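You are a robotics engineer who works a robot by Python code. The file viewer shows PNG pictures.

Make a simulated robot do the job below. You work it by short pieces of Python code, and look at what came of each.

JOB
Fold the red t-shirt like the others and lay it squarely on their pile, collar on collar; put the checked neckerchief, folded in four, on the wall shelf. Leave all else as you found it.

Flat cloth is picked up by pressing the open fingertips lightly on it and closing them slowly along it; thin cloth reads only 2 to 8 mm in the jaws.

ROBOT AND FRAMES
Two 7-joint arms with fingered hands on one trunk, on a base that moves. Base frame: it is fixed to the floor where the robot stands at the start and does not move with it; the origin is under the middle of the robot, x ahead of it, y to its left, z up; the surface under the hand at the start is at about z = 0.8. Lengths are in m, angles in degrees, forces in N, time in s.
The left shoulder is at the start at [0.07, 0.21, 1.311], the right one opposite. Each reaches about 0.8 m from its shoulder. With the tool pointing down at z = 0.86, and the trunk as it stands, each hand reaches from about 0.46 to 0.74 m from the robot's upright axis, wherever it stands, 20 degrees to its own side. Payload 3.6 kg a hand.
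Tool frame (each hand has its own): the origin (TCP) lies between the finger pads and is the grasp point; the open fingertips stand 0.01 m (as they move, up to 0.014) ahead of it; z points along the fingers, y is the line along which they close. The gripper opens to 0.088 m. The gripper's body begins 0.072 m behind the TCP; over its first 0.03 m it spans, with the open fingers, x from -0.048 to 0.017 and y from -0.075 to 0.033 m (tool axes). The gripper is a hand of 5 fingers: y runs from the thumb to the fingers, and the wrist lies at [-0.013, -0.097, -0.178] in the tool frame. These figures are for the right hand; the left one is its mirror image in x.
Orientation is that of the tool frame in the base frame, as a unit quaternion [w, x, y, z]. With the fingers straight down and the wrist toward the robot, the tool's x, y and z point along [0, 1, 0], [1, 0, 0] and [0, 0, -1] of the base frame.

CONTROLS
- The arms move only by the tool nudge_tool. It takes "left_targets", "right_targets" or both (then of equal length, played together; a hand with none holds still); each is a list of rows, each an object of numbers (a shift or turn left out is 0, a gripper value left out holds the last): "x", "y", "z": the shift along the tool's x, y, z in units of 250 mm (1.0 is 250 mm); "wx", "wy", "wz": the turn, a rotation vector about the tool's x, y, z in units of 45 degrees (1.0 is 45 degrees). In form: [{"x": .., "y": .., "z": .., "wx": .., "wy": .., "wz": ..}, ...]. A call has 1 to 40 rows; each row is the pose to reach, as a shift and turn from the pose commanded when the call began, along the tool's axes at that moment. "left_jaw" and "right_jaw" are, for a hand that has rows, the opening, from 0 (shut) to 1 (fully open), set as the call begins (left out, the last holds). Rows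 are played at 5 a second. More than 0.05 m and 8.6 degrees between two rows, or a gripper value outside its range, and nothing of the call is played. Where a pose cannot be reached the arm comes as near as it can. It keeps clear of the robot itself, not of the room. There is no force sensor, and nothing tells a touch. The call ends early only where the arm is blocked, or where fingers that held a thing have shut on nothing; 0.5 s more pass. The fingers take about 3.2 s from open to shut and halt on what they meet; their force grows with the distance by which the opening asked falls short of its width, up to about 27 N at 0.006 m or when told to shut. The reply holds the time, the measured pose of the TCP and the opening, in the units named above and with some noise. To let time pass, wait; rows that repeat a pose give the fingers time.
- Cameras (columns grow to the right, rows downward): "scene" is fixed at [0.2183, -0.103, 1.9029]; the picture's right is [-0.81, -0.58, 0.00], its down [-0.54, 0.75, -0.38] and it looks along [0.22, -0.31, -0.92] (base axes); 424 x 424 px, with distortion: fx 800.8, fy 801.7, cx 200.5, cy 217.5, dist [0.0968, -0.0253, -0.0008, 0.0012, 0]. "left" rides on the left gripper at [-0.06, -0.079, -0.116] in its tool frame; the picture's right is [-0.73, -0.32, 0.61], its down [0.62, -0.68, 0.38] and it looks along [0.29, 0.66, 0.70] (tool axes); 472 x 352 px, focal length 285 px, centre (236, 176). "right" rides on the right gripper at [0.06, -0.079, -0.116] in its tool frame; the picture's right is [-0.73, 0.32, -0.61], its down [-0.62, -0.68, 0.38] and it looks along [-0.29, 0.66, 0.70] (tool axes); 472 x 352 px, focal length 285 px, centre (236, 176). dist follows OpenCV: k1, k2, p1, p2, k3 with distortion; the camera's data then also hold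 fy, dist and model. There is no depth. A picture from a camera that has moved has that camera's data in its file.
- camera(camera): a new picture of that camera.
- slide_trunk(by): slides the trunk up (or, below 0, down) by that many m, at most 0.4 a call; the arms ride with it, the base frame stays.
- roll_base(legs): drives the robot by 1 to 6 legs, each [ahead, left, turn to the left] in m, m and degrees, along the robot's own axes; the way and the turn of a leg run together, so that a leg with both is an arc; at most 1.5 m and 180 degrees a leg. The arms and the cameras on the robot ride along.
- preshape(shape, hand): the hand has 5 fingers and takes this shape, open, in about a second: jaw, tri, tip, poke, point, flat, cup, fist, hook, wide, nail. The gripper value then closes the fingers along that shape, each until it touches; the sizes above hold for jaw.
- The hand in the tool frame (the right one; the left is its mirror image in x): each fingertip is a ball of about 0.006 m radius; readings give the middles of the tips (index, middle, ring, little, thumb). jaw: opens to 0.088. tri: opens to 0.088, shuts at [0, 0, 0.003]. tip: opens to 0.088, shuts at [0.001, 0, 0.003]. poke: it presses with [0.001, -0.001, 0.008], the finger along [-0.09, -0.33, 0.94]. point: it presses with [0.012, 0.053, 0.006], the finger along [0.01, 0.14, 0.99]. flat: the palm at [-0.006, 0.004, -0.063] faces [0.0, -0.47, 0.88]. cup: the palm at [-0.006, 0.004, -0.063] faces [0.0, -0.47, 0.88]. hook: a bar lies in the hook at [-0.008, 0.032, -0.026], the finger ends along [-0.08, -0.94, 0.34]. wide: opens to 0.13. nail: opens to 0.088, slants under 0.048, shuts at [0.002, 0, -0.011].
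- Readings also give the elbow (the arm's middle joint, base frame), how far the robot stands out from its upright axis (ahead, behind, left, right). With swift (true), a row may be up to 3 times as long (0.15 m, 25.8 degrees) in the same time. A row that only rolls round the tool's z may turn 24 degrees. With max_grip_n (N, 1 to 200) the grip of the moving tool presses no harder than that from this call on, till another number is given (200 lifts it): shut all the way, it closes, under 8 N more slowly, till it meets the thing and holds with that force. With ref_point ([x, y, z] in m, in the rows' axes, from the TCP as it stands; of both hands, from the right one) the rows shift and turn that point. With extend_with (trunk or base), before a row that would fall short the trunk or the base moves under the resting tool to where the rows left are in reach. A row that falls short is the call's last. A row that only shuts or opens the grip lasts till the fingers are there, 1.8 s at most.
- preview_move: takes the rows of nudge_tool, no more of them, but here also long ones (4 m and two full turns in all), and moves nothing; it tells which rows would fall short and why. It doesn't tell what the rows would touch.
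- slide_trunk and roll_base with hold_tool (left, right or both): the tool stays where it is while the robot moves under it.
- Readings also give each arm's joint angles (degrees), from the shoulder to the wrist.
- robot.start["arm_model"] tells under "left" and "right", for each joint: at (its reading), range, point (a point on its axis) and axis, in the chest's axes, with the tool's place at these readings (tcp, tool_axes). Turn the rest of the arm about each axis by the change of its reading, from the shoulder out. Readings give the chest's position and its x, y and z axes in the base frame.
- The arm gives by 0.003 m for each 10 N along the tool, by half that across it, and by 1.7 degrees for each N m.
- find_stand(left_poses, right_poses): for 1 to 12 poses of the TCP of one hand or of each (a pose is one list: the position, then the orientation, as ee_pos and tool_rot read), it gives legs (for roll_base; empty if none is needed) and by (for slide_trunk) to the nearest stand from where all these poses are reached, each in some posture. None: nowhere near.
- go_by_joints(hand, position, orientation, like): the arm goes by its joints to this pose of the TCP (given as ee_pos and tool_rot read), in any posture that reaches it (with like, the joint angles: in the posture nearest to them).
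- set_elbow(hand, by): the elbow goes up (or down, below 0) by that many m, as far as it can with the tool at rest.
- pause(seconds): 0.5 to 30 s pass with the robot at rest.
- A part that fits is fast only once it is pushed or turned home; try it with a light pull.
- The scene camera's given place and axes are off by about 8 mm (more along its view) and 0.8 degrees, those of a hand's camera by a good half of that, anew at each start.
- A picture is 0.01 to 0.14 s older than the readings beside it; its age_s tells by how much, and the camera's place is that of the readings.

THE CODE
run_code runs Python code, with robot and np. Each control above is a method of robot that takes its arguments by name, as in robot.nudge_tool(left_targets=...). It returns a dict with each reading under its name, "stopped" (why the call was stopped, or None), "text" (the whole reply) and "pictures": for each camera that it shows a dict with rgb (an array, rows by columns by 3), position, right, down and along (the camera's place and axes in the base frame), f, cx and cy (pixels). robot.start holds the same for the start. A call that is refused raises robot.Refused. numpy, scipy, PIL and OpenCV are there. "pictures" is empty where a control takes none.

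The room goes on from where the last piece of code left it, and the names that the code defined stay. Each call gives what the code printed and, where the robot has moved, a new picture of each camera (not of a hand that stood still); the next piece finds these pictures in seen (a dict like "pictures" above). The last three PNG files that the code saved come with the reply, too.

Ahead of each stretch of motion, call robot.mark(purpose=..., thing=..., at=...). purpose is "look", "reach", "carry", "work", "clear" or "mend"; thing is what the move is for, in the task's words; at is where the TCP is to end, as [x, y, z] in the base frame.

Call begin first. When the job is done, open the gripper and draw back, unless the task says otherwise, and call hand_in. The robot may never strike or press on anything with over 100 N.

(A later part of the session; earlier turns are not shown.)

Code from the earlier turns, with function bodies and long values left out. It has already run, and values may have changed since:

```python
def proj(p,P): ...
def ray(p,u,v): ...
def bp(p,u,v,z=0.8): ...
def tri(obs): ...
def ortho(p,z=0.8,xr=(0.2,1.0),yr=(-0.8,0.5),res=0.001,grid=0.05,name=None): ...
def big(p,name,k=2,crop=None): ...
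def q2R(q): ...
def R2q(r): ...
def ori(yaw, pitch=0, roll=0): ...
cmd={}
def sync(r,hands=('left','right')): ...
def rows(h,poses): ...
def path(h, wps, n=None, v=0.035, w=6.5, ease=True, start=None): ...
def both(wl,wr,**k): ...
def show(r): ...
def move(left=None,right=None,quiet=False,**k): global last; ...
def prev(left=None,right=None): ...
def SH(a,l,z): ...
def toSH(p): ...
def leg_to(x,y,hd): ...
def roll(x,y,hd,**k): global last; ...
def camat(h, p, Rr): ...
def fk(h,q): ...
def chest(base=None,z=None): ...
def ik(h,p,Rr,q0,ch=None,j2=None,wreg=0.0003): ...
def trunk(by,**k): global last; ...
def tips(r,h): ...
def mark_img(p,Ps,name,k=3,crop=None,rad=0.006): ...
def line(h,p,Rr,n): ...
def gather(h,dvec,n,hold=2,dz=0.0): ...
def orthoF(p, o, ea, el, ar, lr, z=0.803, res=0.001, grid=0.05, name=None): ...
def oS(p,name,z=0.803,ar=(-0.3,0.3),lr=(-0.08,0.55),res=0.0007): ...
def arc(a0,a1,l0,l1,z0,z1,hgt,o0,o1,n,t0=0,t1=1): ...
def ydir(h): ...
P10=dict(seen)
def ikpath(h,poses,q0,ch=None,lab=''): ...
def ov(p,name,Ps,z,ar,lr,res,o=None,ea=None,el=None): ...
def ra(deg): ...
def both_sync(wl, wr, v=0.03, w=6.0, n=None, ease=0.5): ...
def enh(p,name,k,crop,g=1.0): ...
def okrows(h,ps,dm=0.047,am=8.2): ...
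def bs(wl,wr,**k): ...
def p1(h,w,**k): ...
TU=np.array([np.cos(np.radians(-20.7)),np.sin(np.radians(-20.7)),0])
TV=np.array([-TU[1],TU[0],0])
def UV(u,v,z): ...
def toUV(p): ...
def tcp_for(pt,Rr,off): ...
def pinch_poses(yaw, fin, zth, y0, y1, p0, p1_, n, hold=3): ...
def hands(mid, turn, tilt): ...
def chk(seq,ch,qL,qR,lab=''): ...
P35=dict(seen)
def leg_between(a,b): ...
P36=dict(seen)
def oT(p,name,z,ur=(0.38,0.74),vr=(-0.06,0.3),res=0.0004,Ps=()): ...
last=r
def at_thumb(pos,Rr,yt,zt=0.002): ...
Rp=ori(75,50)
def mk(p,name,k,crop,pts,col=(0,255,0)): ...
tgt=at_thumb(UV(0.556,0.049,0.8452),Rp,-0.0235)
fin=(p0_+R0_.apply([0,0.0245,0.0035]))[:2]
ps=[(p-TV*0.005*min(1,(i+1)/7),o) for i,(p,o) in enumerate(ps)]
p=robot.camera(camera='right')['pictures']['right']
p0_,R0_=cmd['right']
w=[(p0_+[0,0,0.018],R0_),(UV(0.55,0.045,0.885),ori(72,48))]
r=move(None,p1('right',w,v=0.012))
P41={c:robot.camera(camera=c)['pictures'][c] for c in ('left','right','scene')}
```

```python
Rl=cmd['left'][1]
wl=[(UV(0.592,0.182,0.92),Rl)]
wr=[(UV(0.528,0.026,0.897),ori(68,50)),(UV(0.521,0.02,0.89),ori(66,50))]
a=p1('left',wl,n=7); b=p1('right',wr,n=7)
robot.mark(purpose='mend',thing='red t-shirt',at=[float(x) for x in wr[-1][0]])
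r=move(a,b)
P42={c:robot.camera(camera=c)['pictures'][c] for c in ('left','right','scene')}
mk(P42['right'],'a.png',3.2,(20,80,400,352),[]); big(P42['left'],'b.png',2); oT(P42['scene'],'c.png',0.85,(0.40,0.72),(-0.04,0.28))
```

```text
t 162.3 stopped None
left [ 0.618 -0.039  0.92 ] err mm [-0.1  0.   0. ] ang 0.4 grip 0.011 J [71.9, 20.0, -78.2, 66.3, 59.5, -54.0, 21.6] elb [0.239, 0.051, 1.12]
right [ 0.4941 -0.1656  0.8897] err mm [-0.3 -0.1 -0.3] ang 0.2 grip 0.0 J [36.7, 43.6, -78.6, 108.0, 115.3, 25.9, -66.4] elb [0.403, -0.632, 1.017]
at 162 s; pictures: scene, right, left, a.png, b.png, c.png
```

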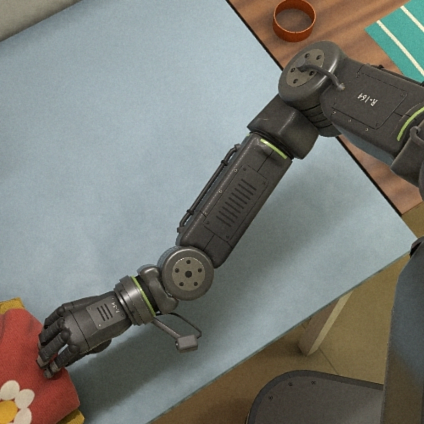

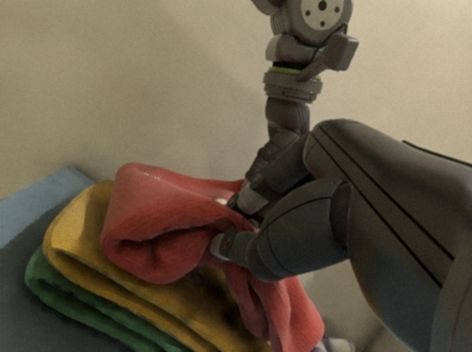

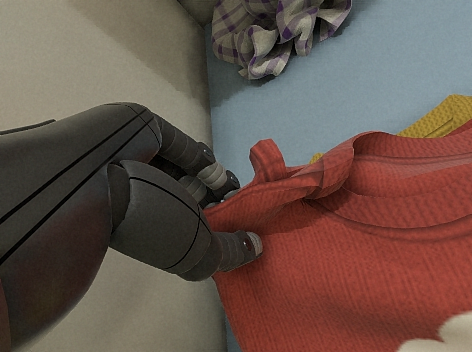

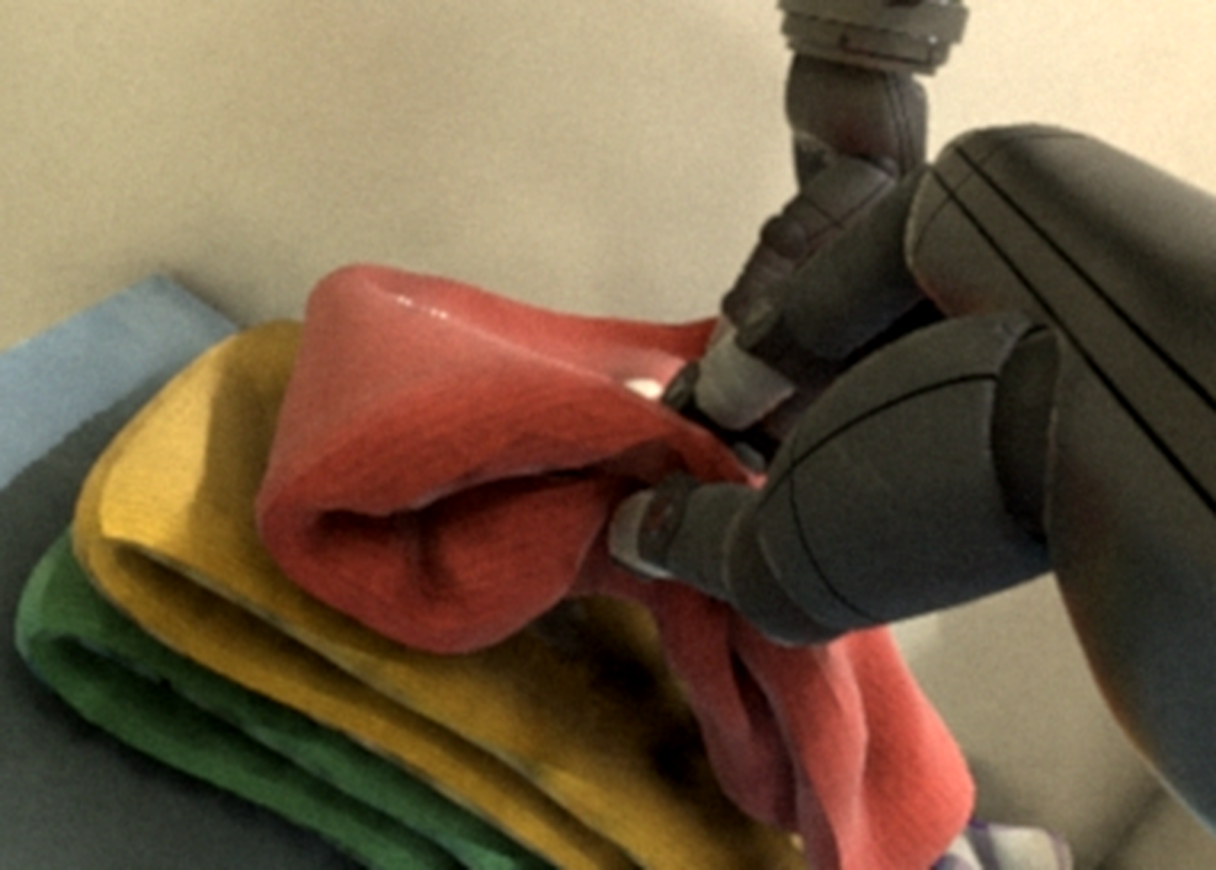

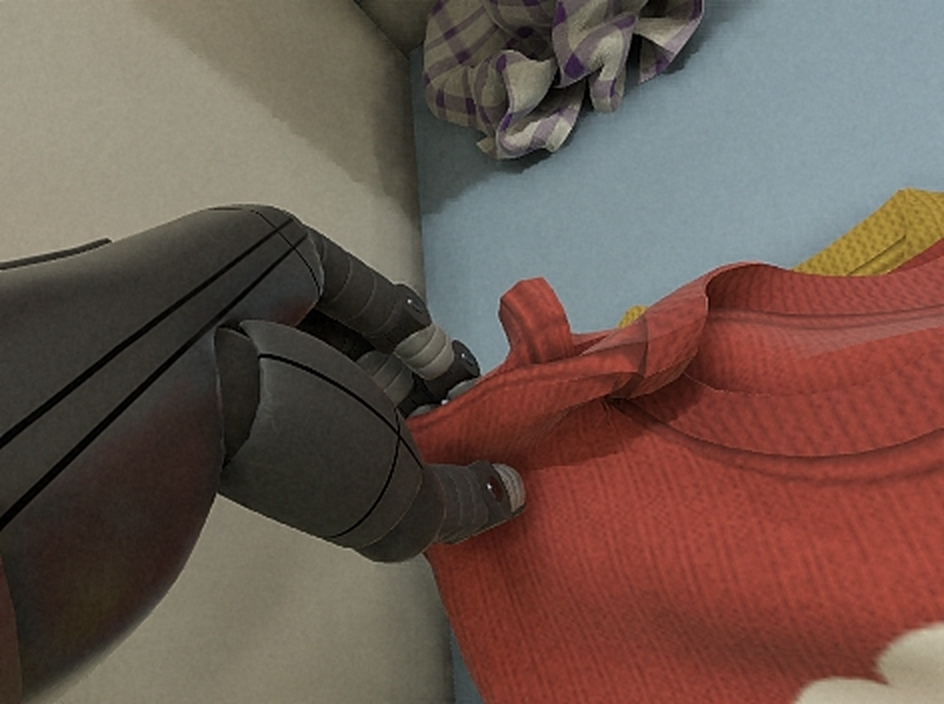

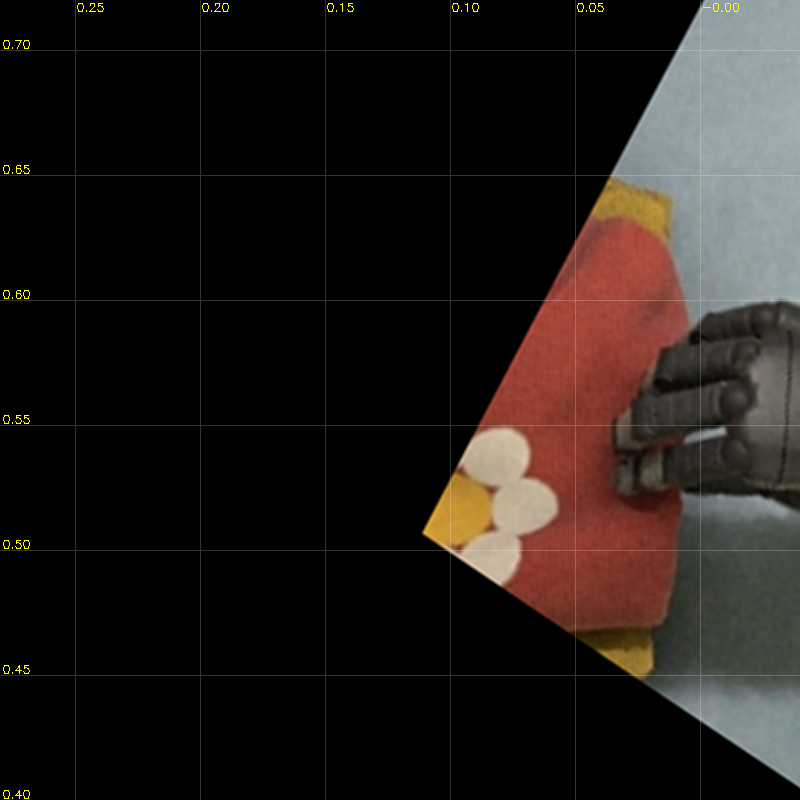

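```python
wl=[(UV(0.603,0.18,0.888),Rl),(UV(0.616,0.179,0.862),Rl)]
wr=[(UV(0.521,0.026,0.873),ori(66,50)),(UV(0.527,0.031,0.859),ori(66,48))]
a=p1('left',wl,n=7); b=p1('right',wr,n=7)
robot.mark(purpose='mend',thing='red t-shirt',at=[float(x) for x in wr[-1][0]])
r=move(a,b)
P43={c:robot.camera(camera=c)['pictures'][c] for c in ('left','right','scene')}
mk(P43['right'],'a.png',3.2,(20,80,400,352),[]); big(P43['left'],'b.png',2); oT(P43['scene'],'c.png',0.85,(0.40,0.72),(-0.04,0.28))
```

```text
t 164.1 stopped None
left [ 0.6386 -0.05    0.863 ] err mm [-0.9  0.3  1. ] ang 0.4 grip 0.011 J [67.8, 11.5, -78.3, 51.1, 59.2, -46.7, 15.6] elb [0.259, 0.011, 1.097]
right [ 0.5032 -0.1576  0.8602] err mm [-0.7 -0.3  1.2] ang 0.3 grip 0.0 J [35.7, 40.2, -77.9, 101.0, 110.3, 23.2, -61.7] elb [0.399, -0.617, 1.005]
at 164 s; pictures: scene, right, left, a.png, b.png, c.png
```

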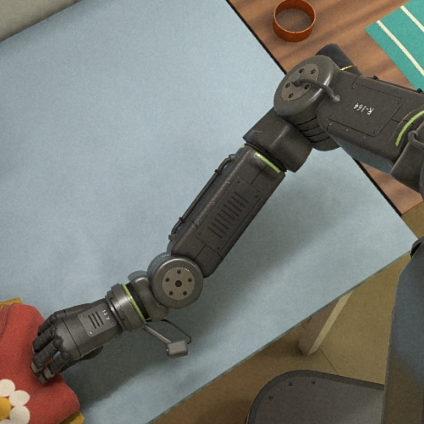

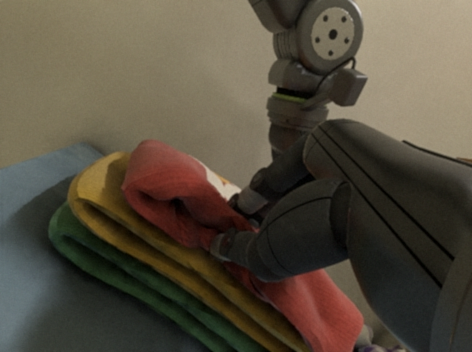

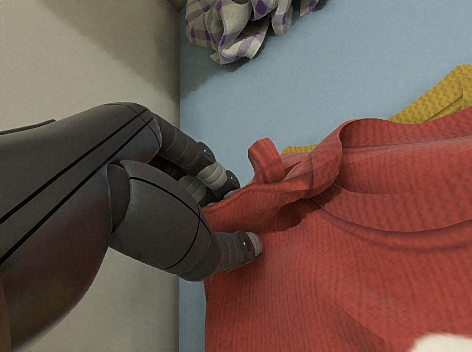

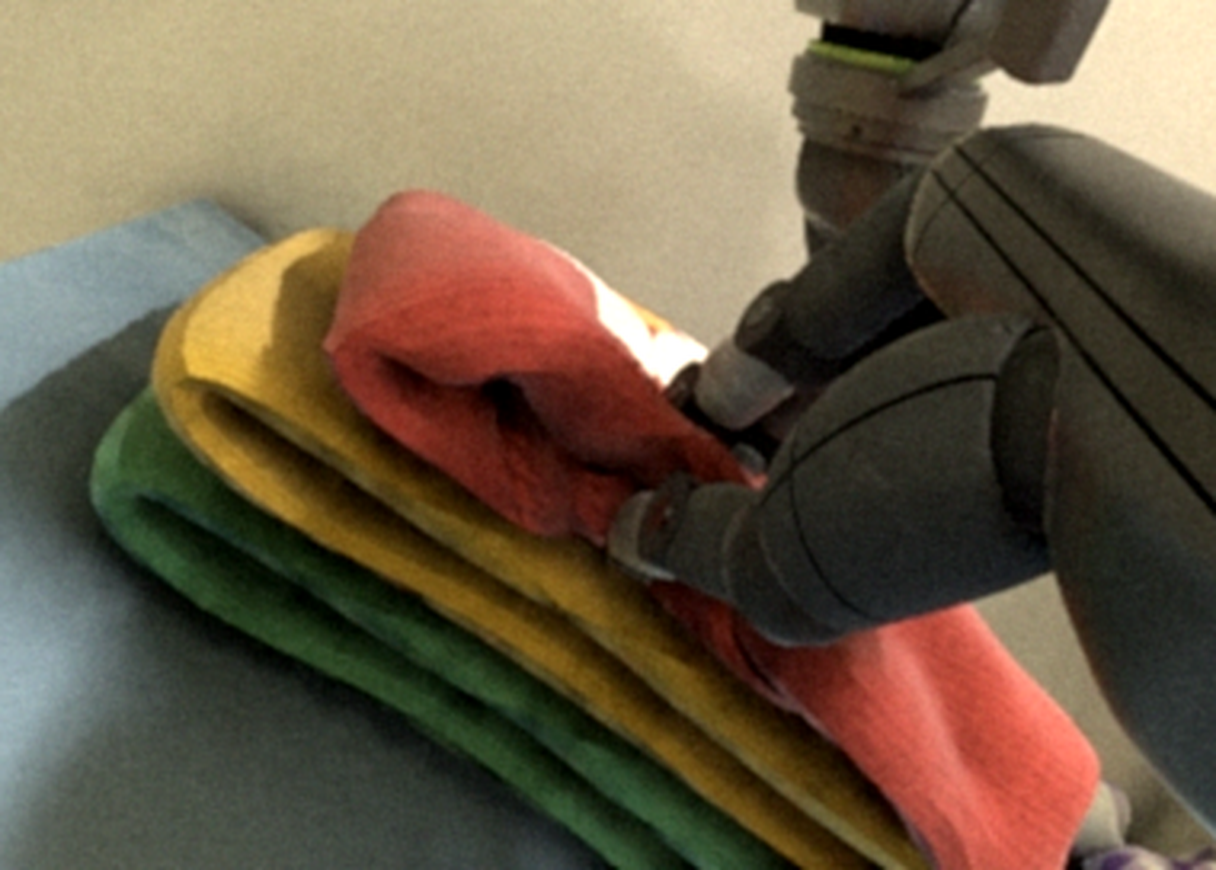

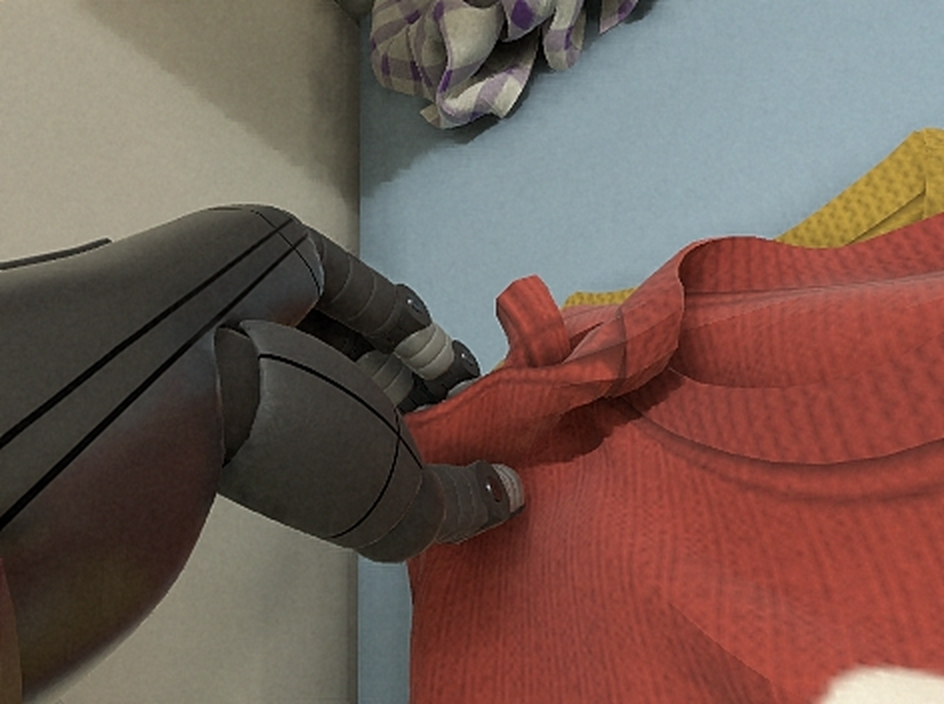

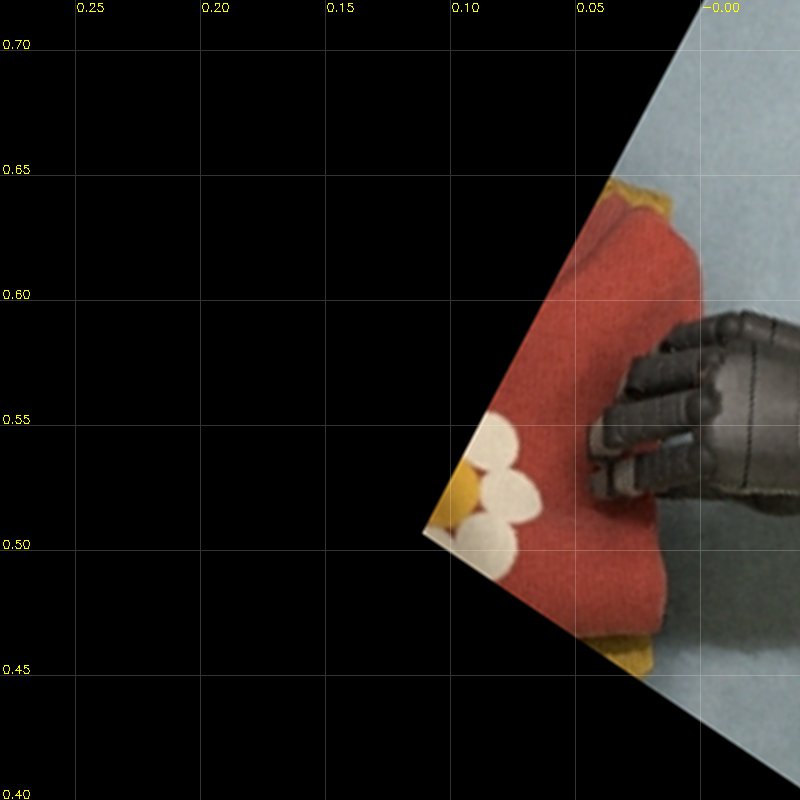

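```python
oT(P43['left'],'a.png',0.86,(0.44,0.76),(-0.04,0.28))
oT(P43['left'],'b.png',0.835,(0.44,0.76),(-0.04,0.28))
print([toUV(t).round(3) for t in tips(last,'left')])
```

```text
[array([0.629, 0.177, 0.86 ]), array([0.623, 0.192, 0.859]), array([0.614, 0.204, 0.863]), array([0.611, 0.216, 0.873]), array([0.603, 0.175, 0.862])]
at 164 s; pictures: a.png, b.png
```

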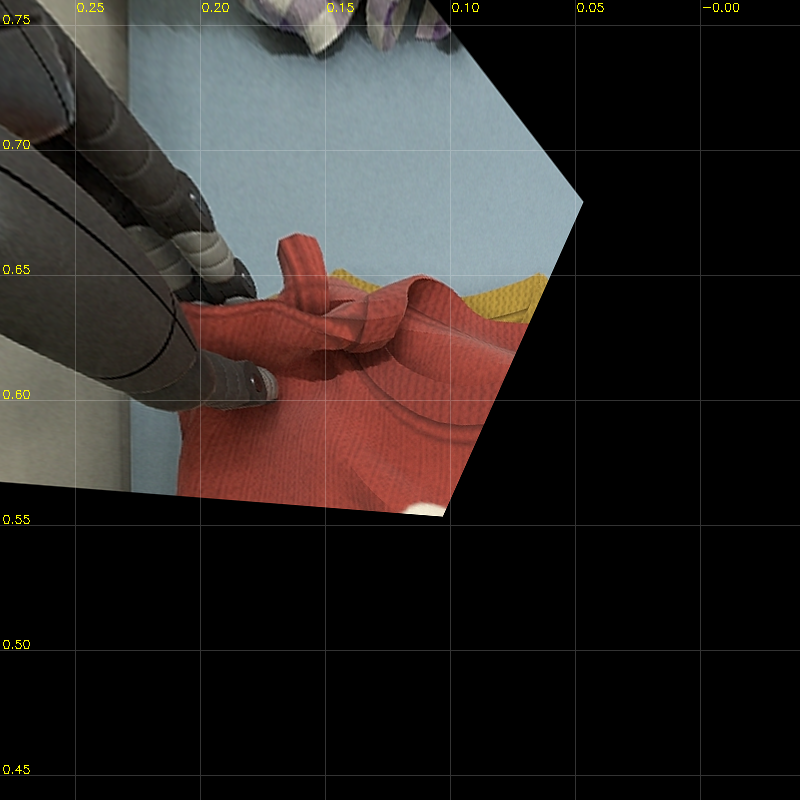

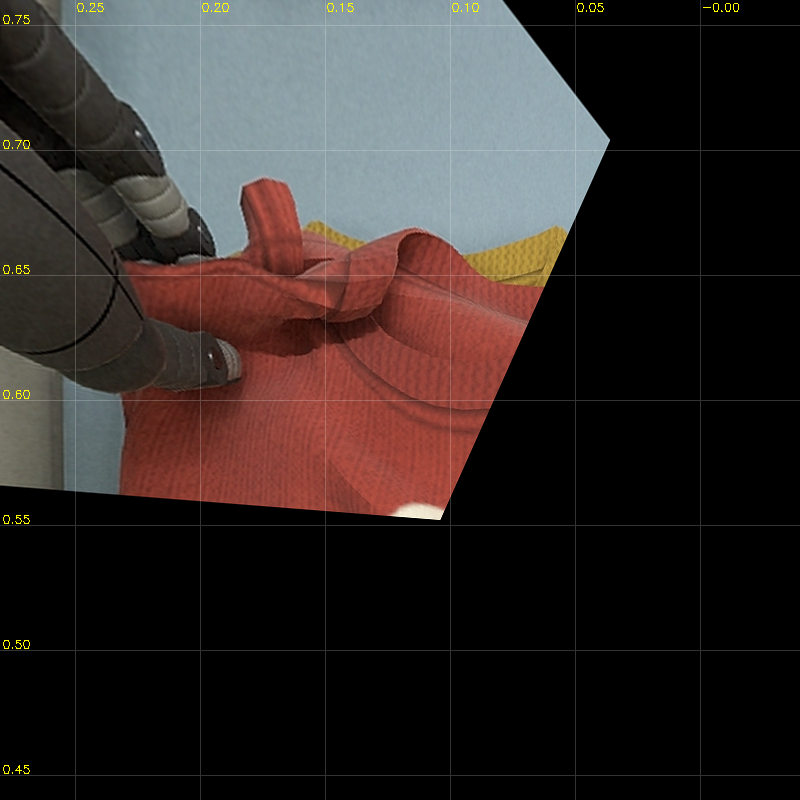

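```python
pl,Rl=cmd['left']; pr,Rr_=cmd['right']
yl=Rl.apply([0,1,0]); yl[2]=0
a=[(pl+yl*0.013*min(1,(i+1)/9)+[0,0,0.003*min(1,(i+1)/5)],Rl) for i in range(11)]
b=[(pr+(0.007*TU+0.005*TV+np.array([0,0,0.001]))*min(1,(i+1)/3),Rr_) for i in range(11)]
robot.mark(purpose='clear',thing='red t-shirt',at=[float(x) for x in a[-1][0]])
r=move(a,b,left_jaw=0.7)
print(r['left_fingertips'])
P44={c:robot.camera(camera=c)['pictures'][c] for c in ('left','right','scene')}
big(P44['left'],'b.png',2)
```

```text
t 166.4 stopped None
left [ 0.6524 -0.0502  0.8653] err mm [-0.1  0.7  0.3] ang 0.4 grip 0.0606 J [68.7, 7.6, -77.2, 43.8, 61.4, -45.7, 11.1] elb [0.27, -0.007, 1.101]
right [ 0.5116 -0.1554  0.8609] err mm [-0.7 -0.3  0.9] ang 0.3 grip 0.0 J [36.3, 39.8, -77.5, 99.7, 109.9, 22.2, -60.6] elb [0.402, -0.615, 1.006]
[[-0.0054, 0.0363, 0.0031], [0.0104, 0.0375, 0.004], [0.0243, 0.0371, 0.0014], [0.0359, 0.0383, -0.0117], [-0.0001, -0.037, 0.0019]]
at 166 s; pictures: scene, right, left, b.png
```

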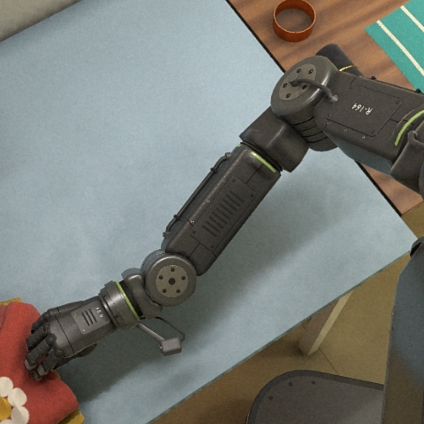

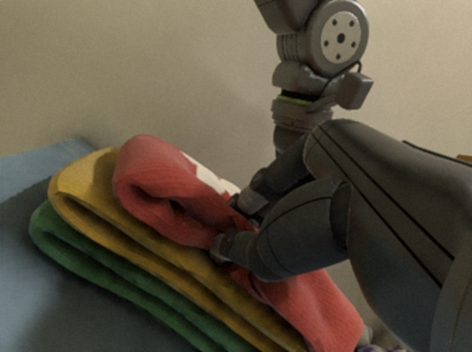

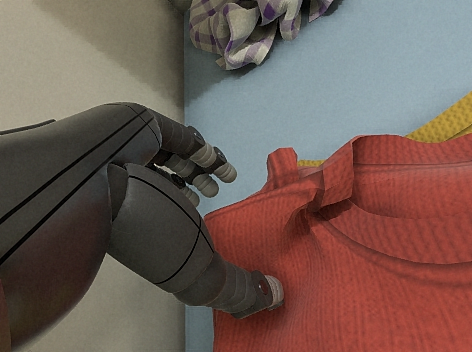

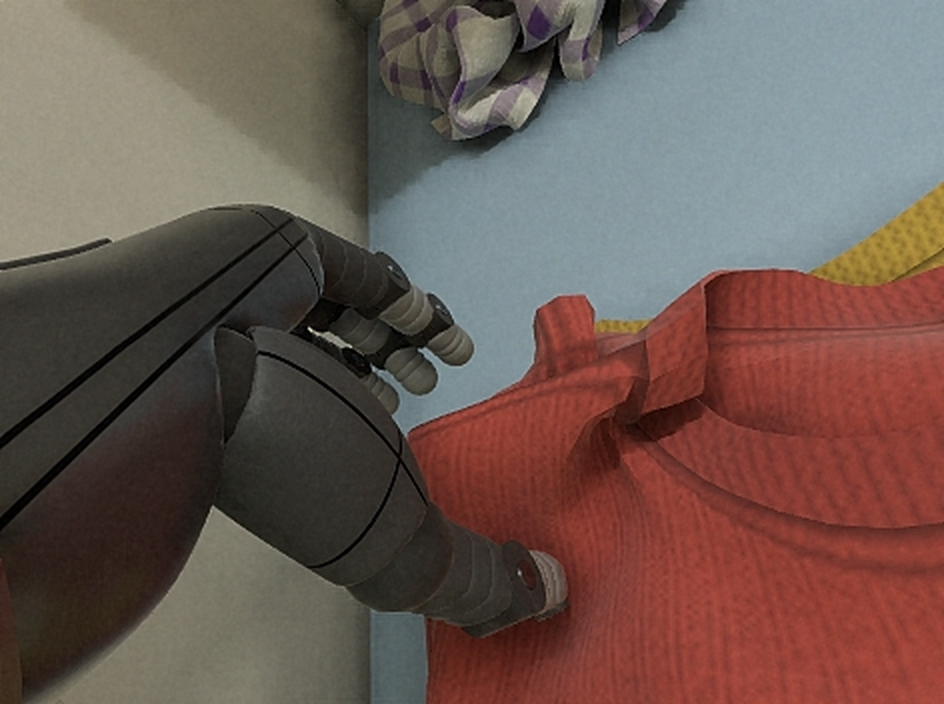

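```python
enh(P36['left'],'a.png',6,(190,0,330,110)); enh(P35['right'],'b.png',6,(360,80,472,220)); enh(P10['left'],'c.png',2,(0,0,472,352))
# which stored pictures would see the shelf region?
for n in range(0,45):
    P=globals().get('P%d'%n)
    if not P: continue
    for k,p in P.items():
        if k=='scene': continue
        out=[]
        for X in (UV(0.97,0.25,1.12),UV(0.97,0.1,1.12),UV(0.97,-0.05,1.12),UV(0.97,-0.2,1.12)):
            q=proj(p,X); out.append(bool(0<q[0]<472 and 0<q[1]<352))
        if any(out): print(n,k,out,toUV(p['position']).round(2))
```

```text
35 right [True, True, True, True] [ 0.55 -0.41  1.15]
35 left [False, False, False, True] [ 0.62 -0.24  1.14]
36 left [True, False, False, False] [0.35 0.09 1.14]
42 right [True, False, False, False] [ 0.45 -0.12  0.9 ]
43 right [True, False, False, False] [ 0.46 -0.11  0.88]
44 right [True, False, False, False] [ 0.47 -0.1   0.88]
at 166 s; pictures: a.png, b.png, c.png
```

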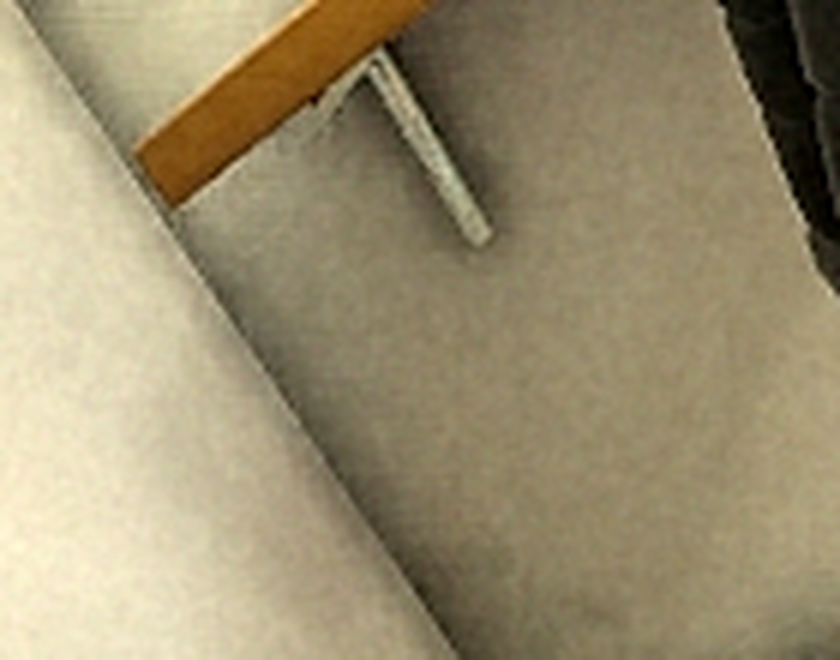

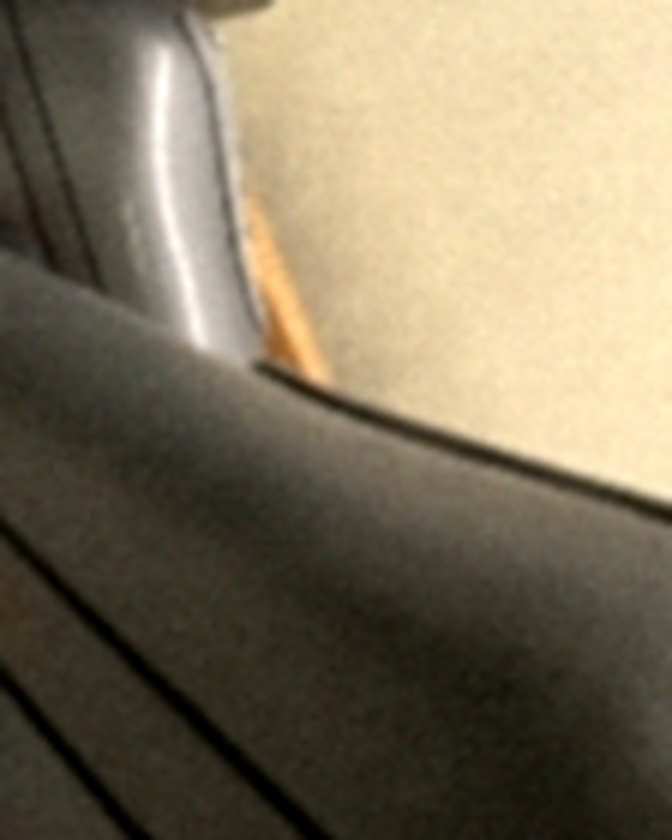

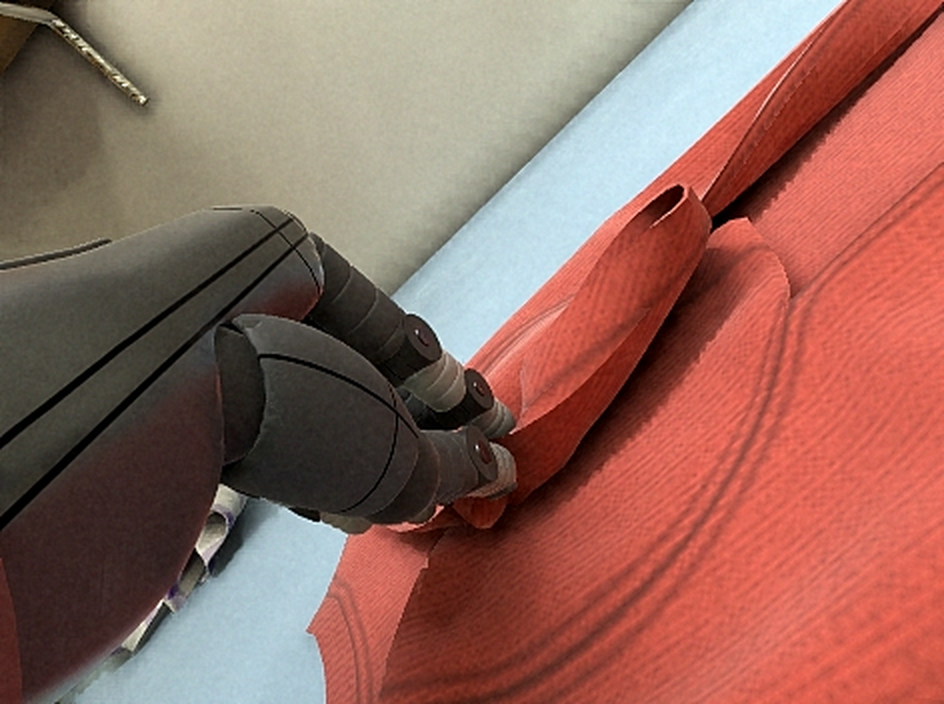

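```python
def bu(p,x,y,u):
    d=ray(p,x,y); o=p['position']; return toUV(o+d*(u-o@TU)/(d@TU)).round(3)
p=P36['left']
for nm,(x,y) in dict(br_bot=(190+484/6,242/6),br_top=(190+372/6,55/6),bd_Llow=(190+172/6,208/6),bd_Lup=(190+135/6,152/6),bd_Rlow=(190+432/6,0),bd_Rup=(190+318/6,0),brfront=(190+313/6,100/6)).items():
    print(nm,[bu(p,x-.5,y-.5,u) for u in (1.055,0.95,0.9,0.85)])
p=P10['left']; print(toUV(p['position']))
for nm,(x,y) in dict(br_bot=(72,51),br_top=(26,9),bd=(0,36),bd2=(22,12)).items(): print(nm,[bu(p,x,y,u) for u in (1.055,)])
p=P35['right']
for nm,(x,y) in dict(a=(360+250/6,80+200/6),b=(360+330/6,80+380/6),c=(360+262/6,80+290/6)).items(): print(nm,[bu(p,x,y,u) for u in (1.055,)])
# scene camera: which part of the shelf plane would be seen
for X in (UV(0.85,-0.1,1.15),UV(0.85,-0.2,1.15),UV(0.85,-0.3,1.15)): print(proj(P44['scene'],X))
```

```text
br_bot [array([1.055, 0.202, 1.043]), array([0.95 , 0.185, 1.058]), array([0.9  , 0.177, 1.065]), array([0.85 , 0.168, 1.072])]
br_top [array([1.055, 0.203, 1.118]), array([0.95 , 0.185, 1.122]), array([0.9  , 0.177, 1.123]), array([0.85 , 0.168, 1.125])]
bd_Llow [array([1.055, 0.294, 1.12 ]), array([0.95 , 0.263, 1.124]), array([0.9  , 0.248, 1.125]), array([0.85 , 0.233, 1.127])]
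bd_Lup [array([1.055, 0.294, 1.143]), array([0.95 , 0.263, 1.143]), array([0.9  , 0.248, 1.143]), array([0.85 , 0.233, 1.143])]
bd_Rlow [array([1.055, 0.176, 1.12 ]), array([0.95 , 0.162, 1.123]), array([0.9  , 0.156, 1.125]), array([0.85 , 0.149, 1.126])]
bd_Rup [array([1.055, 0.209, 1.143]), array([0.95 , 0.19 , 1.143]), array([0.9  , 0.182, 1.143]), array([0.85 , 0.173, 1.143])]
brfront [array([1.055, 0.228, 1.119]), array([0.95 , 0.207, 1.122]), array([0.9  , 0.197, 1.124]), array([0.85 , 0.187, 1.126])]
[ 0.5487595  -0.17181928  0.906     ]
br_bot [array([ 1.055, -0.021,  1.047])]
br_top [array([ 1.055, -0.022,  1.123])]
bd [array([1.055, 0.036, 1.129])]
bd2 [array([ 1.055, -0.015,  1.125])]
a [array([1.055, 0.127, 1.136])]
b [array([1.055, 0.032, 1.138])]
c [array([1.055, 0.082, 1.129])]
[-40.92134815  16.05598422]
[ 37.70699382 -23.80912285]
[112.46809801 -62.34894584]
at 166 s; pictures: none, as the robot has not moved
```

```python
pr,Rr_=cmd['right']
yr=Rr_.apply([0,1,0])
b=[(pr+(yr*0.012-TV*0.008+np.array([0,0,0.003]))*min(1,(i+1)/8),Rr_) for i in range(9)]
robot.mark(purpose='clear',thing='red t-shirt',at=[float(x) for x in b[-1][0]])
r=move(None,b,right_jaw=0.6)
print(r['right_fingertips'],[toUV(t).round(3) for t in tips(r,'right')])
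```

```text
t 168.8 stopped None
left [ 0.6526 -0.0504  0.8652] err mm [0.1 0.5 0.2] ang 0.4 grip 0.0606 J [68.7, 7.6, -77.2, 43.9, 61.3, -45.8, 11.2] elb [0.27, -0.007, 1.101]
right [ 0.5127 -0.155   0.8727] err mm [0.  0.2 0.8] ang 0.3 grip 0.0558 J [38.0, 40.7, -78.2, 101.8, 114.7, 22.7, -64.0] elb [0.407, -0.617, 1.013]
[[0.0052, 0.0331, 0.0043], [-0.0089, 0.0321, 0.004], [-0.0234, 0.0329, 0.0003], [-0.0363, 0.0339, -0.0097], [-0.0005, -0.0369, 0.0011]] [array([0.531, 0.062, 0.894]), array([0.545, 0.06 , 0.894]), array([0.559, 0.057, 0.897]), array([0.572, 0.05 , 0.904]), array([0.533, 0.012, 0.845])]
at 169 s; pictures: scene, right
```

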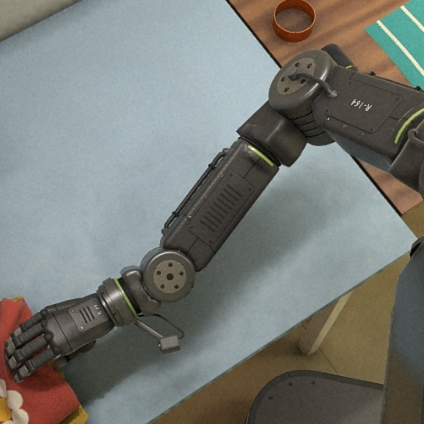

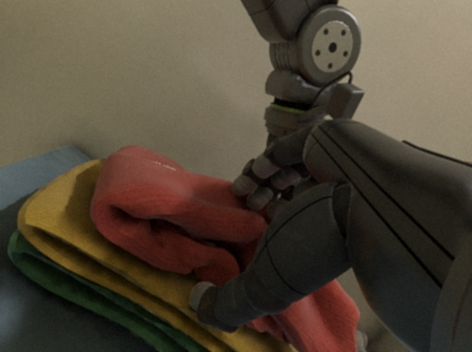

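```python
pl,Rl=cmd['left']; pr,Rr_=cmd['right']
wl=[(pl+[0,0,0.04],Rl),(UV(0.60,0.13,1.0),ori(-18,8))]
wr=[(pr-0.04*TV+[0,0,0.008],Rr_),(UV(0.55,-0.07,0.93),ori(62,28)),(UV(0.56,-0.09,1.0),ori(58,5))]
a,b=bs(wl,wr)
print(len(a),prev(a,b)[:200])
ikpath('left',a[-1:],np.array(last['left_joint angles'])); ikpath('right',b[::3]+b[-1:],np.array(last['right_joint angles']))
robot.mark(purpose='clear',thing='red t-shirt',at=[float(x) for x in wr[-1][0]])
r=move(a,b)
P45={c:robot.camera(camera=c)['pictures'][c] for c in ('left','right','scene')}
big(P45['left'],'a.png',2.5); oT(P45['right'],'b.png',0.865,(0.40,0.72),(-0.04,0.28)); oT(P45['scene'],'c.png',0.855,(0.40,0.72),(-0.04,0.28))
```

```text
Traceback (most recent call last):
  File "code98", line 4, in <module>
    a,b=bs(wl,wr)
        ~~^^^^^^^
  File "code55", line 6, in bs
    pl,pr=both_sync(wl,wr,**k); k.pop('n',None)
          ~~~~~~~~~^^^^^^^^^^^
  File "code39", line 16, in both_sync
    Y=PchipInterpolator(s,X)(t*s[-1]); out.append([(y[:3],R0*Rot.from_rotvec(y[3:],degrees=True)) for y in Y])
      ~~~~~~~~~~~~~~~~~^^^^^
ValueError: The length of `y` along `axis`=0 doesn't match the length of `x`
at 169 s; pictures: none, as the robot has not moved
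```

```python
wl=[(pl+[0,0,0.03],Rl),(UV(0.615,0.16,0.95),ori(-10,3)),(UV(0.60,0.13,1.0),ori(-18,8))]
a,b=bs(wl,wr)
t_=prev(a,b); print(len(a),t_[:200]); assert t_.startswith('every')
ikpath('left',a[-1:],np.array(last['left_joint angles'])); ikpath('right',b[::3]+b[-1:],np.array(last['right_joint angles']))
robot.mark(purpose='clear',thing='red t-shirt',at=[float(x) for x in wr[-1][0]])
r=move(a,b)
P45={c:robot.camera(camera=c)['pictures'][c] for c in ('left','right','scene')}
big(P45['left'],'a.png',2.5); oT(P45['right'],'b.png',0.865,(0.40,0.72),(-0.04,0.28)); oT(P45['scene'],'c.png',0.855,(0.40,0.72),(-0.04,0.28))
```

```text
13 right hand would fall short: row 9, 10, 11, 12, 13 (row 9: joint 3, 5 at its end (1 is at the shoulder); short by 0.018 m and 6.0 degrees; another posture of the arm reaches the last pose; with extend
Traceback (most recent call last):
  File "code99", line 3, in <module>
    t_=prev(a,b); print(len(a),t_[:200]); assert t_.startswith('every')
                                                 ~~~~~~~~~~~~~^^^^^^^^^
AssertionError
at 169 s; pictures: scene
```

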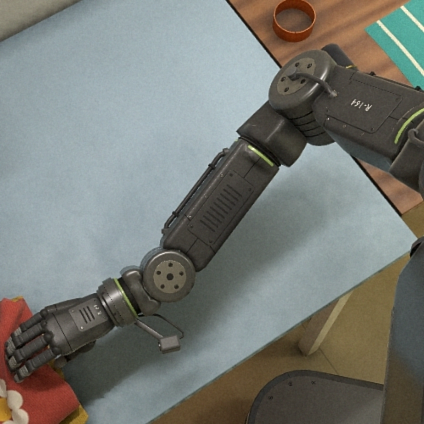

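```python
print(t_)
print([(j.get('range')) for j in robot.start['arm_model']['right']['joints']] if 'joints' in robot.start['arm_model']['right'] else robot.start['arm_model']['right'])
for wr_ in ([(pr-0.035*TV+[0,0,0.01],ori(68,42)),(UV(0.56,-0.035,0.93),ori(72,20)),(UV(0.58,-0.05,0.99),ori(72,5))],
            [(pr-0.035*TV+[0,0,0.01],ori(68,42)),(UV(0.57,-0.04,0.93),ori(68,20)),(UV(0.60,-0.07,0.99),ori(66,5))],
            [(pr-0.035*TV+[0,0,0.01],ori(70,42)),(UV(0.57,-0.03,0.93),ori(78,20)),(UV(0.60,-0.04,0.99),ori(82,8))]):
    a,b=bs(wl,wr_); print(len(a),prev(a,b)[:160])
```

```text
right hand would fall short: row 9, 10, 11, 12, 13 (row 9: joint 3, 5 at its end (1 is at the shoulder); short by 0.018 m and 6.0 degrees; another posture of the arm reaches the last pose; with extend_with the robot looks for a place from which the rows are in reach)
left fingertips at the last pose, as now bent (base frame): [[0.64, -0.107, 1.001], [0.645, -0.092, 1.002], [0.649, -0.078, 1.005], [0.653, -0.067, 1.016], [0.573, -0.079, 0.993]]
right fingertips at the last pose, as now bent (base frame): [[0.505, -0.251, 1.0], [0.517, -0.259, 0.999], [0.529, -0.266, 1.003], [0.54, -0.273, 1.013], [0.473, -0.312, 0.996]]
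{'at': [-20.56, 97.04, -30.29, 114.27, 5.88, -20.68, 90.57], 'range': [[-66.0, 170.0], [-23.0, 147.0], [-147.0, 147.0], [2.0, 144.0], [-164.0, 164.0], [-81.0, 81.0], [-172.0, 172.0]], 'point': [[0.0682, -0.1397, 0.0005], [0.0682, -0.2077, 0.0007], [0.0722, -0.299, 0.0114], [0.0998, -0.5139, 0.014], [0.1607, -0.5084, -0.062], [0.2717, -0.439, -0.2107], [0.3048, -0.4392, -0.2546]], 'axis': [[0.0, -1.0, 0.002], [-0.9368, 0.0007, 0.3498], [0.0429, -0.9922, 0.1168], [0.7723, 0.1071, 0.6262], [0.5602, 0.3502, -0.7507], [0.7989, 0.0113, 0.6014], [0.6014, -0.0032, -0.7989]], 'slides': [False, False, False, False, False, False, False], 'tcp': [0.3685, -0.4271, -0.3886], 'tool_axes': [[0.001, 1.0, -0.0033], [1.0, -0.001, -0.0005], [-0.0005, -0.0033, -1.0]]}
10 right hand would fall short: row 7, 8, 9, 10 (row 7: joint 3, 5 at its end (1 is at the shoulder); short by 0.005 m and 2.0 degrees; another posture of the arm 
10 right hand would fall short: row 7, 8, 9, 10 (row 7: joint 3, 5 at its end (1 is at the shoulder); short by 0.013 m and 3.0 degrees; another posture of the arm 
10 right hand would fall short: row 9 (row 9: joint 3, 5 at its end (1 is at the shoulder); short by 0.01 m and 2.0 degrees; another posture of the arm reaches the
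at 169 s; pictures: scene
```

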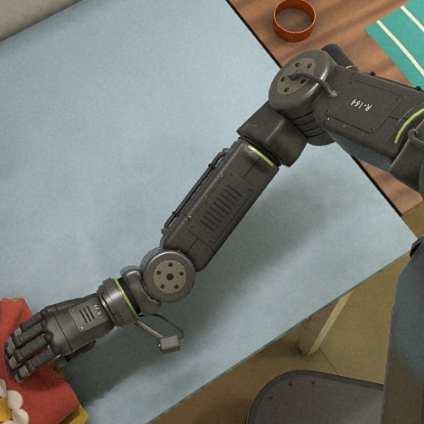

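```python
wr_=[(pr-0.02*TV+[0,0,0.003],Rr_),(pr-0.04*TV+[0,0,0.02],Rr_),(UV(0.55,-0.015,0.945),ori(68,46))]
a,b=bs(wl,wr_); t_=prev(a,b); print(len(a),t_[:160]); assert t_.startswith('every')
robot.mark(purpose='clear',thing='red t-shirt',at=[float(x) for x in wr_[-1][0]])
r=move(a,b)
def gbj(h,p,Rr,like=None):
    global last
    k={} if like is None else dict(like=[float(x) for x in like])
    r=robot.go_by_joints(hand=h,position=[float(x) for x in p],orientation=[float(x) for x in R2q(Rr)],**k); last=r
    cmd[h]=(np.asarray(p,float),Rr); show(r)
    if r['stopped']: print(r['text']); sync(r,[h])
    return r
q,e,_=ik('right',UV(0.58,-0.05,1.0),ori(72,8),np.array([55,42,-62,95,95,-50,-45.]),chest()); print(q,e)
P45={c:robot.camera(camera=c)['pictures'][c] for c in ('left','right','scene')}
big(P45['left'],'a.png',2.5); big(P45['right'],'b.png',2); oT(P45['scene'],'c.png',0.855,(0.40,0.72),(-0.04,0.28))
```

```text
7 every row is in reach
left fingertips at the last pose, as now bent (base frame): [[0.64, -0.107, 1.001], [0.645, -0.092, 1.002], [0.649, -0.078, 1.005], [0.653
t 170.8 stopped None
left [ 0.607  -0.0898  0.9999] err mm [-0.2  0.7 -0.1] ang 0.3 grip 0.0606 J [74.4, 25.0, -73.9, 81.5, 64.4, -52.7, 13.7] elb [0.225, 0.074, 1.137]
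right [ 0.509  -0.2087  0.9451] err mm [-0.2 -0.3  0.1] ang 0.3 grip 0.0516 J [47.9, 56.0, -82.6, 119.3, 134.2, 22.5, -74.6] elb [0.421, -0.676, 1.079]
[ 52.4  51.3 -53.6 120.5  63.1 -61.5  13.3] 0.0
at 171 s; pictures: scene, right, left, a.png, b.png, c.png
```

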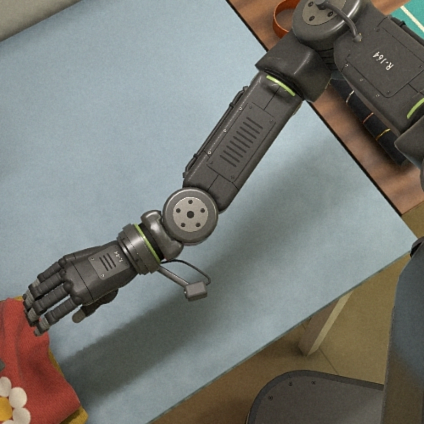

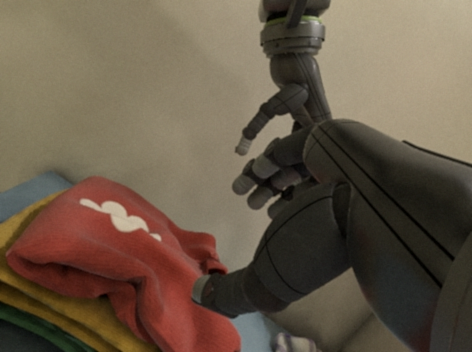

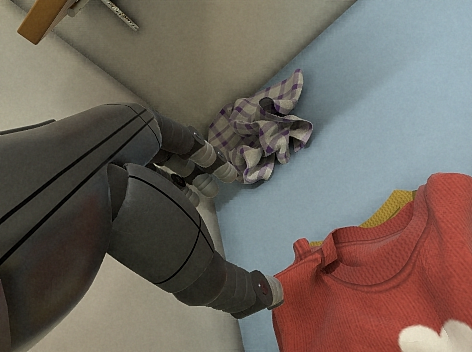

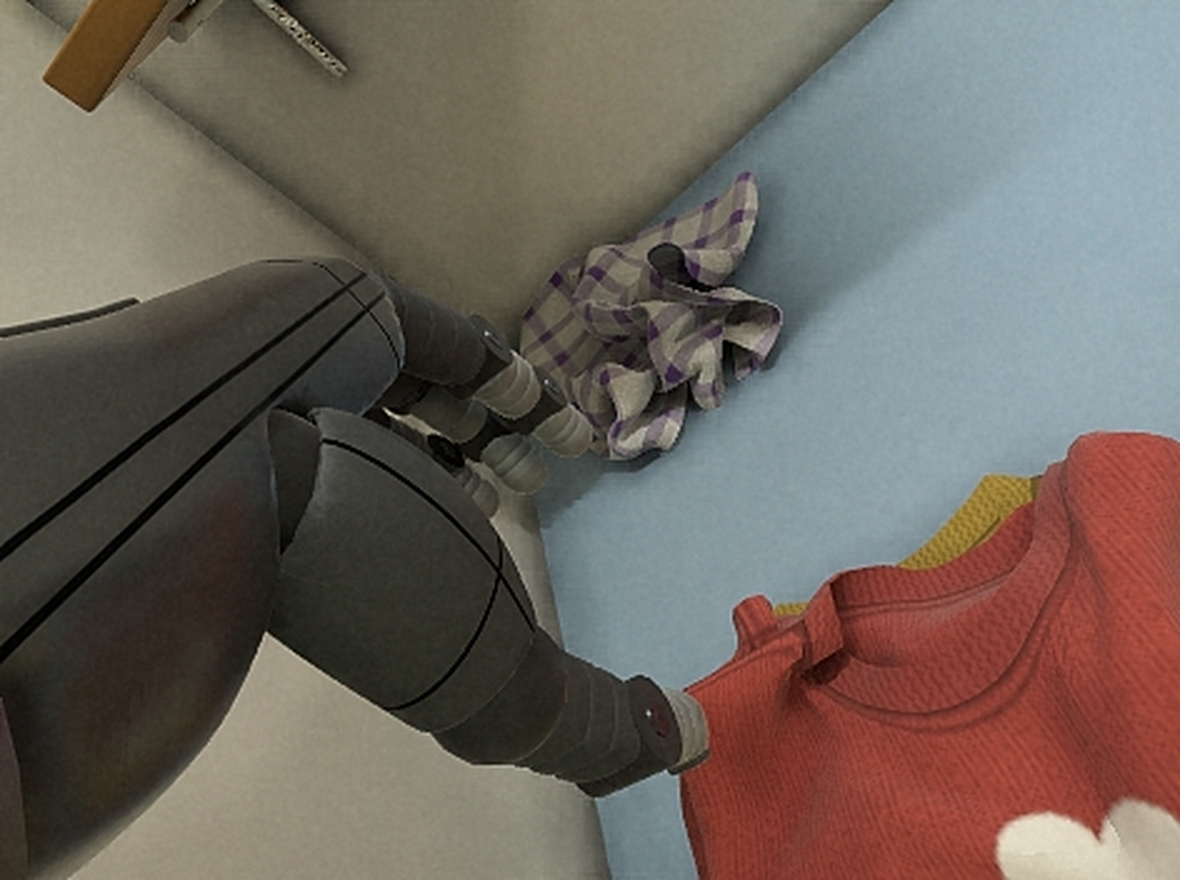

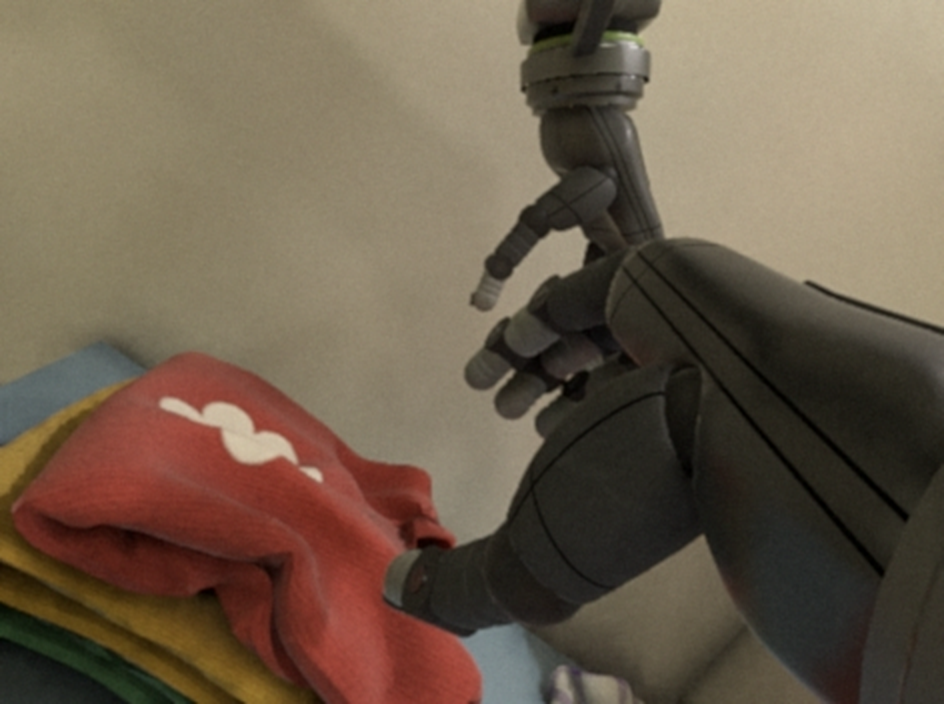

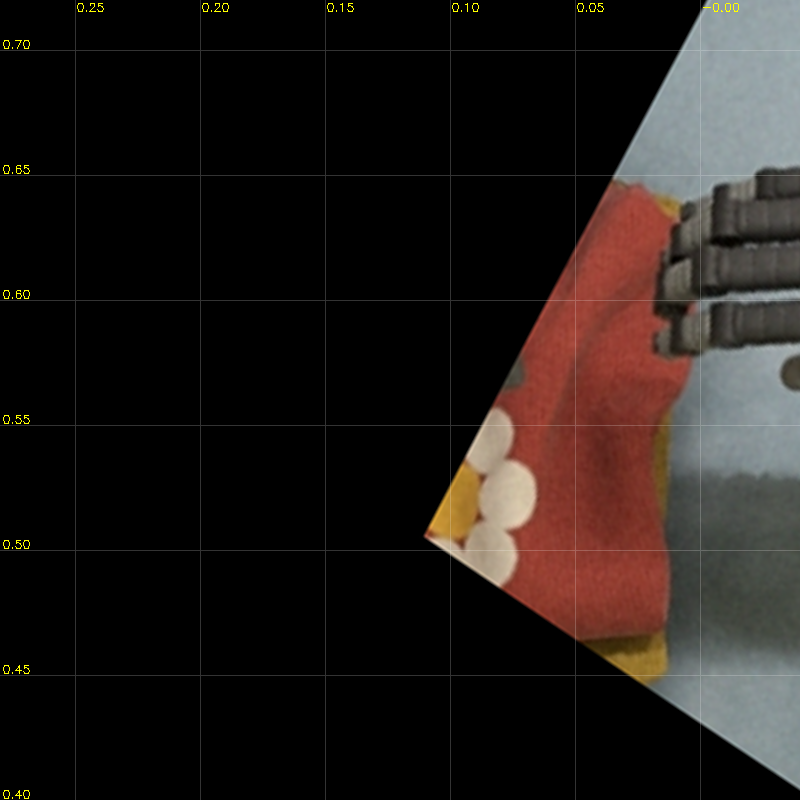

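```python
tp=UV(0.585,-0.04,0.985); tr=ori(74,8)
q,e,_=ik('right',tp,tr,np.array([55,45,-58,110,75,-58,-10.]),chest()); print(q,e)
robot.mark(purpose='clear',thing='red t-shirt',at=[float(x) for x in tp])
r=gbj('right',tp,tr,like=q)
P46={c:robot.camera(camera=c)['pictures'][c] for c in ('left','right','scene')}
big(P46['right'],'a.png',2.5); oT(P46['right'],'b.png',0.865,(0.40,0.72),(-0.04,0.28)); oT(P46['left'],'c.png',0.865,(0.44,0.76),(-0.04,0.28))
```

```text
[ 52.2  49.8 -55.1 116.7  64.2 -59.1   8.8] 0.0
t 172.8 stopped None
left [ 0.607  -0.0898  0.9996] err mm [-0.2  0.7 -0.4] ang 0.2 grip 0.0606 J [75.2, 25.2, -75.1, 81.5, 65.1, -52.0, 14.1] elb [0.225, 0.075, 1.14]
right [ 0.5331 -0.245   0.9847] err mm [ 0.  -0.8 -0.3] ang 0.3 grip 0.0516 J [51.5, 49.4, -54.2, 117.3, 63.4, -60.0, 9.5] elb [0.443, -0.643, 1.085]
at 173 s; pictures: scene, right, a.png, b.png, c.png
```

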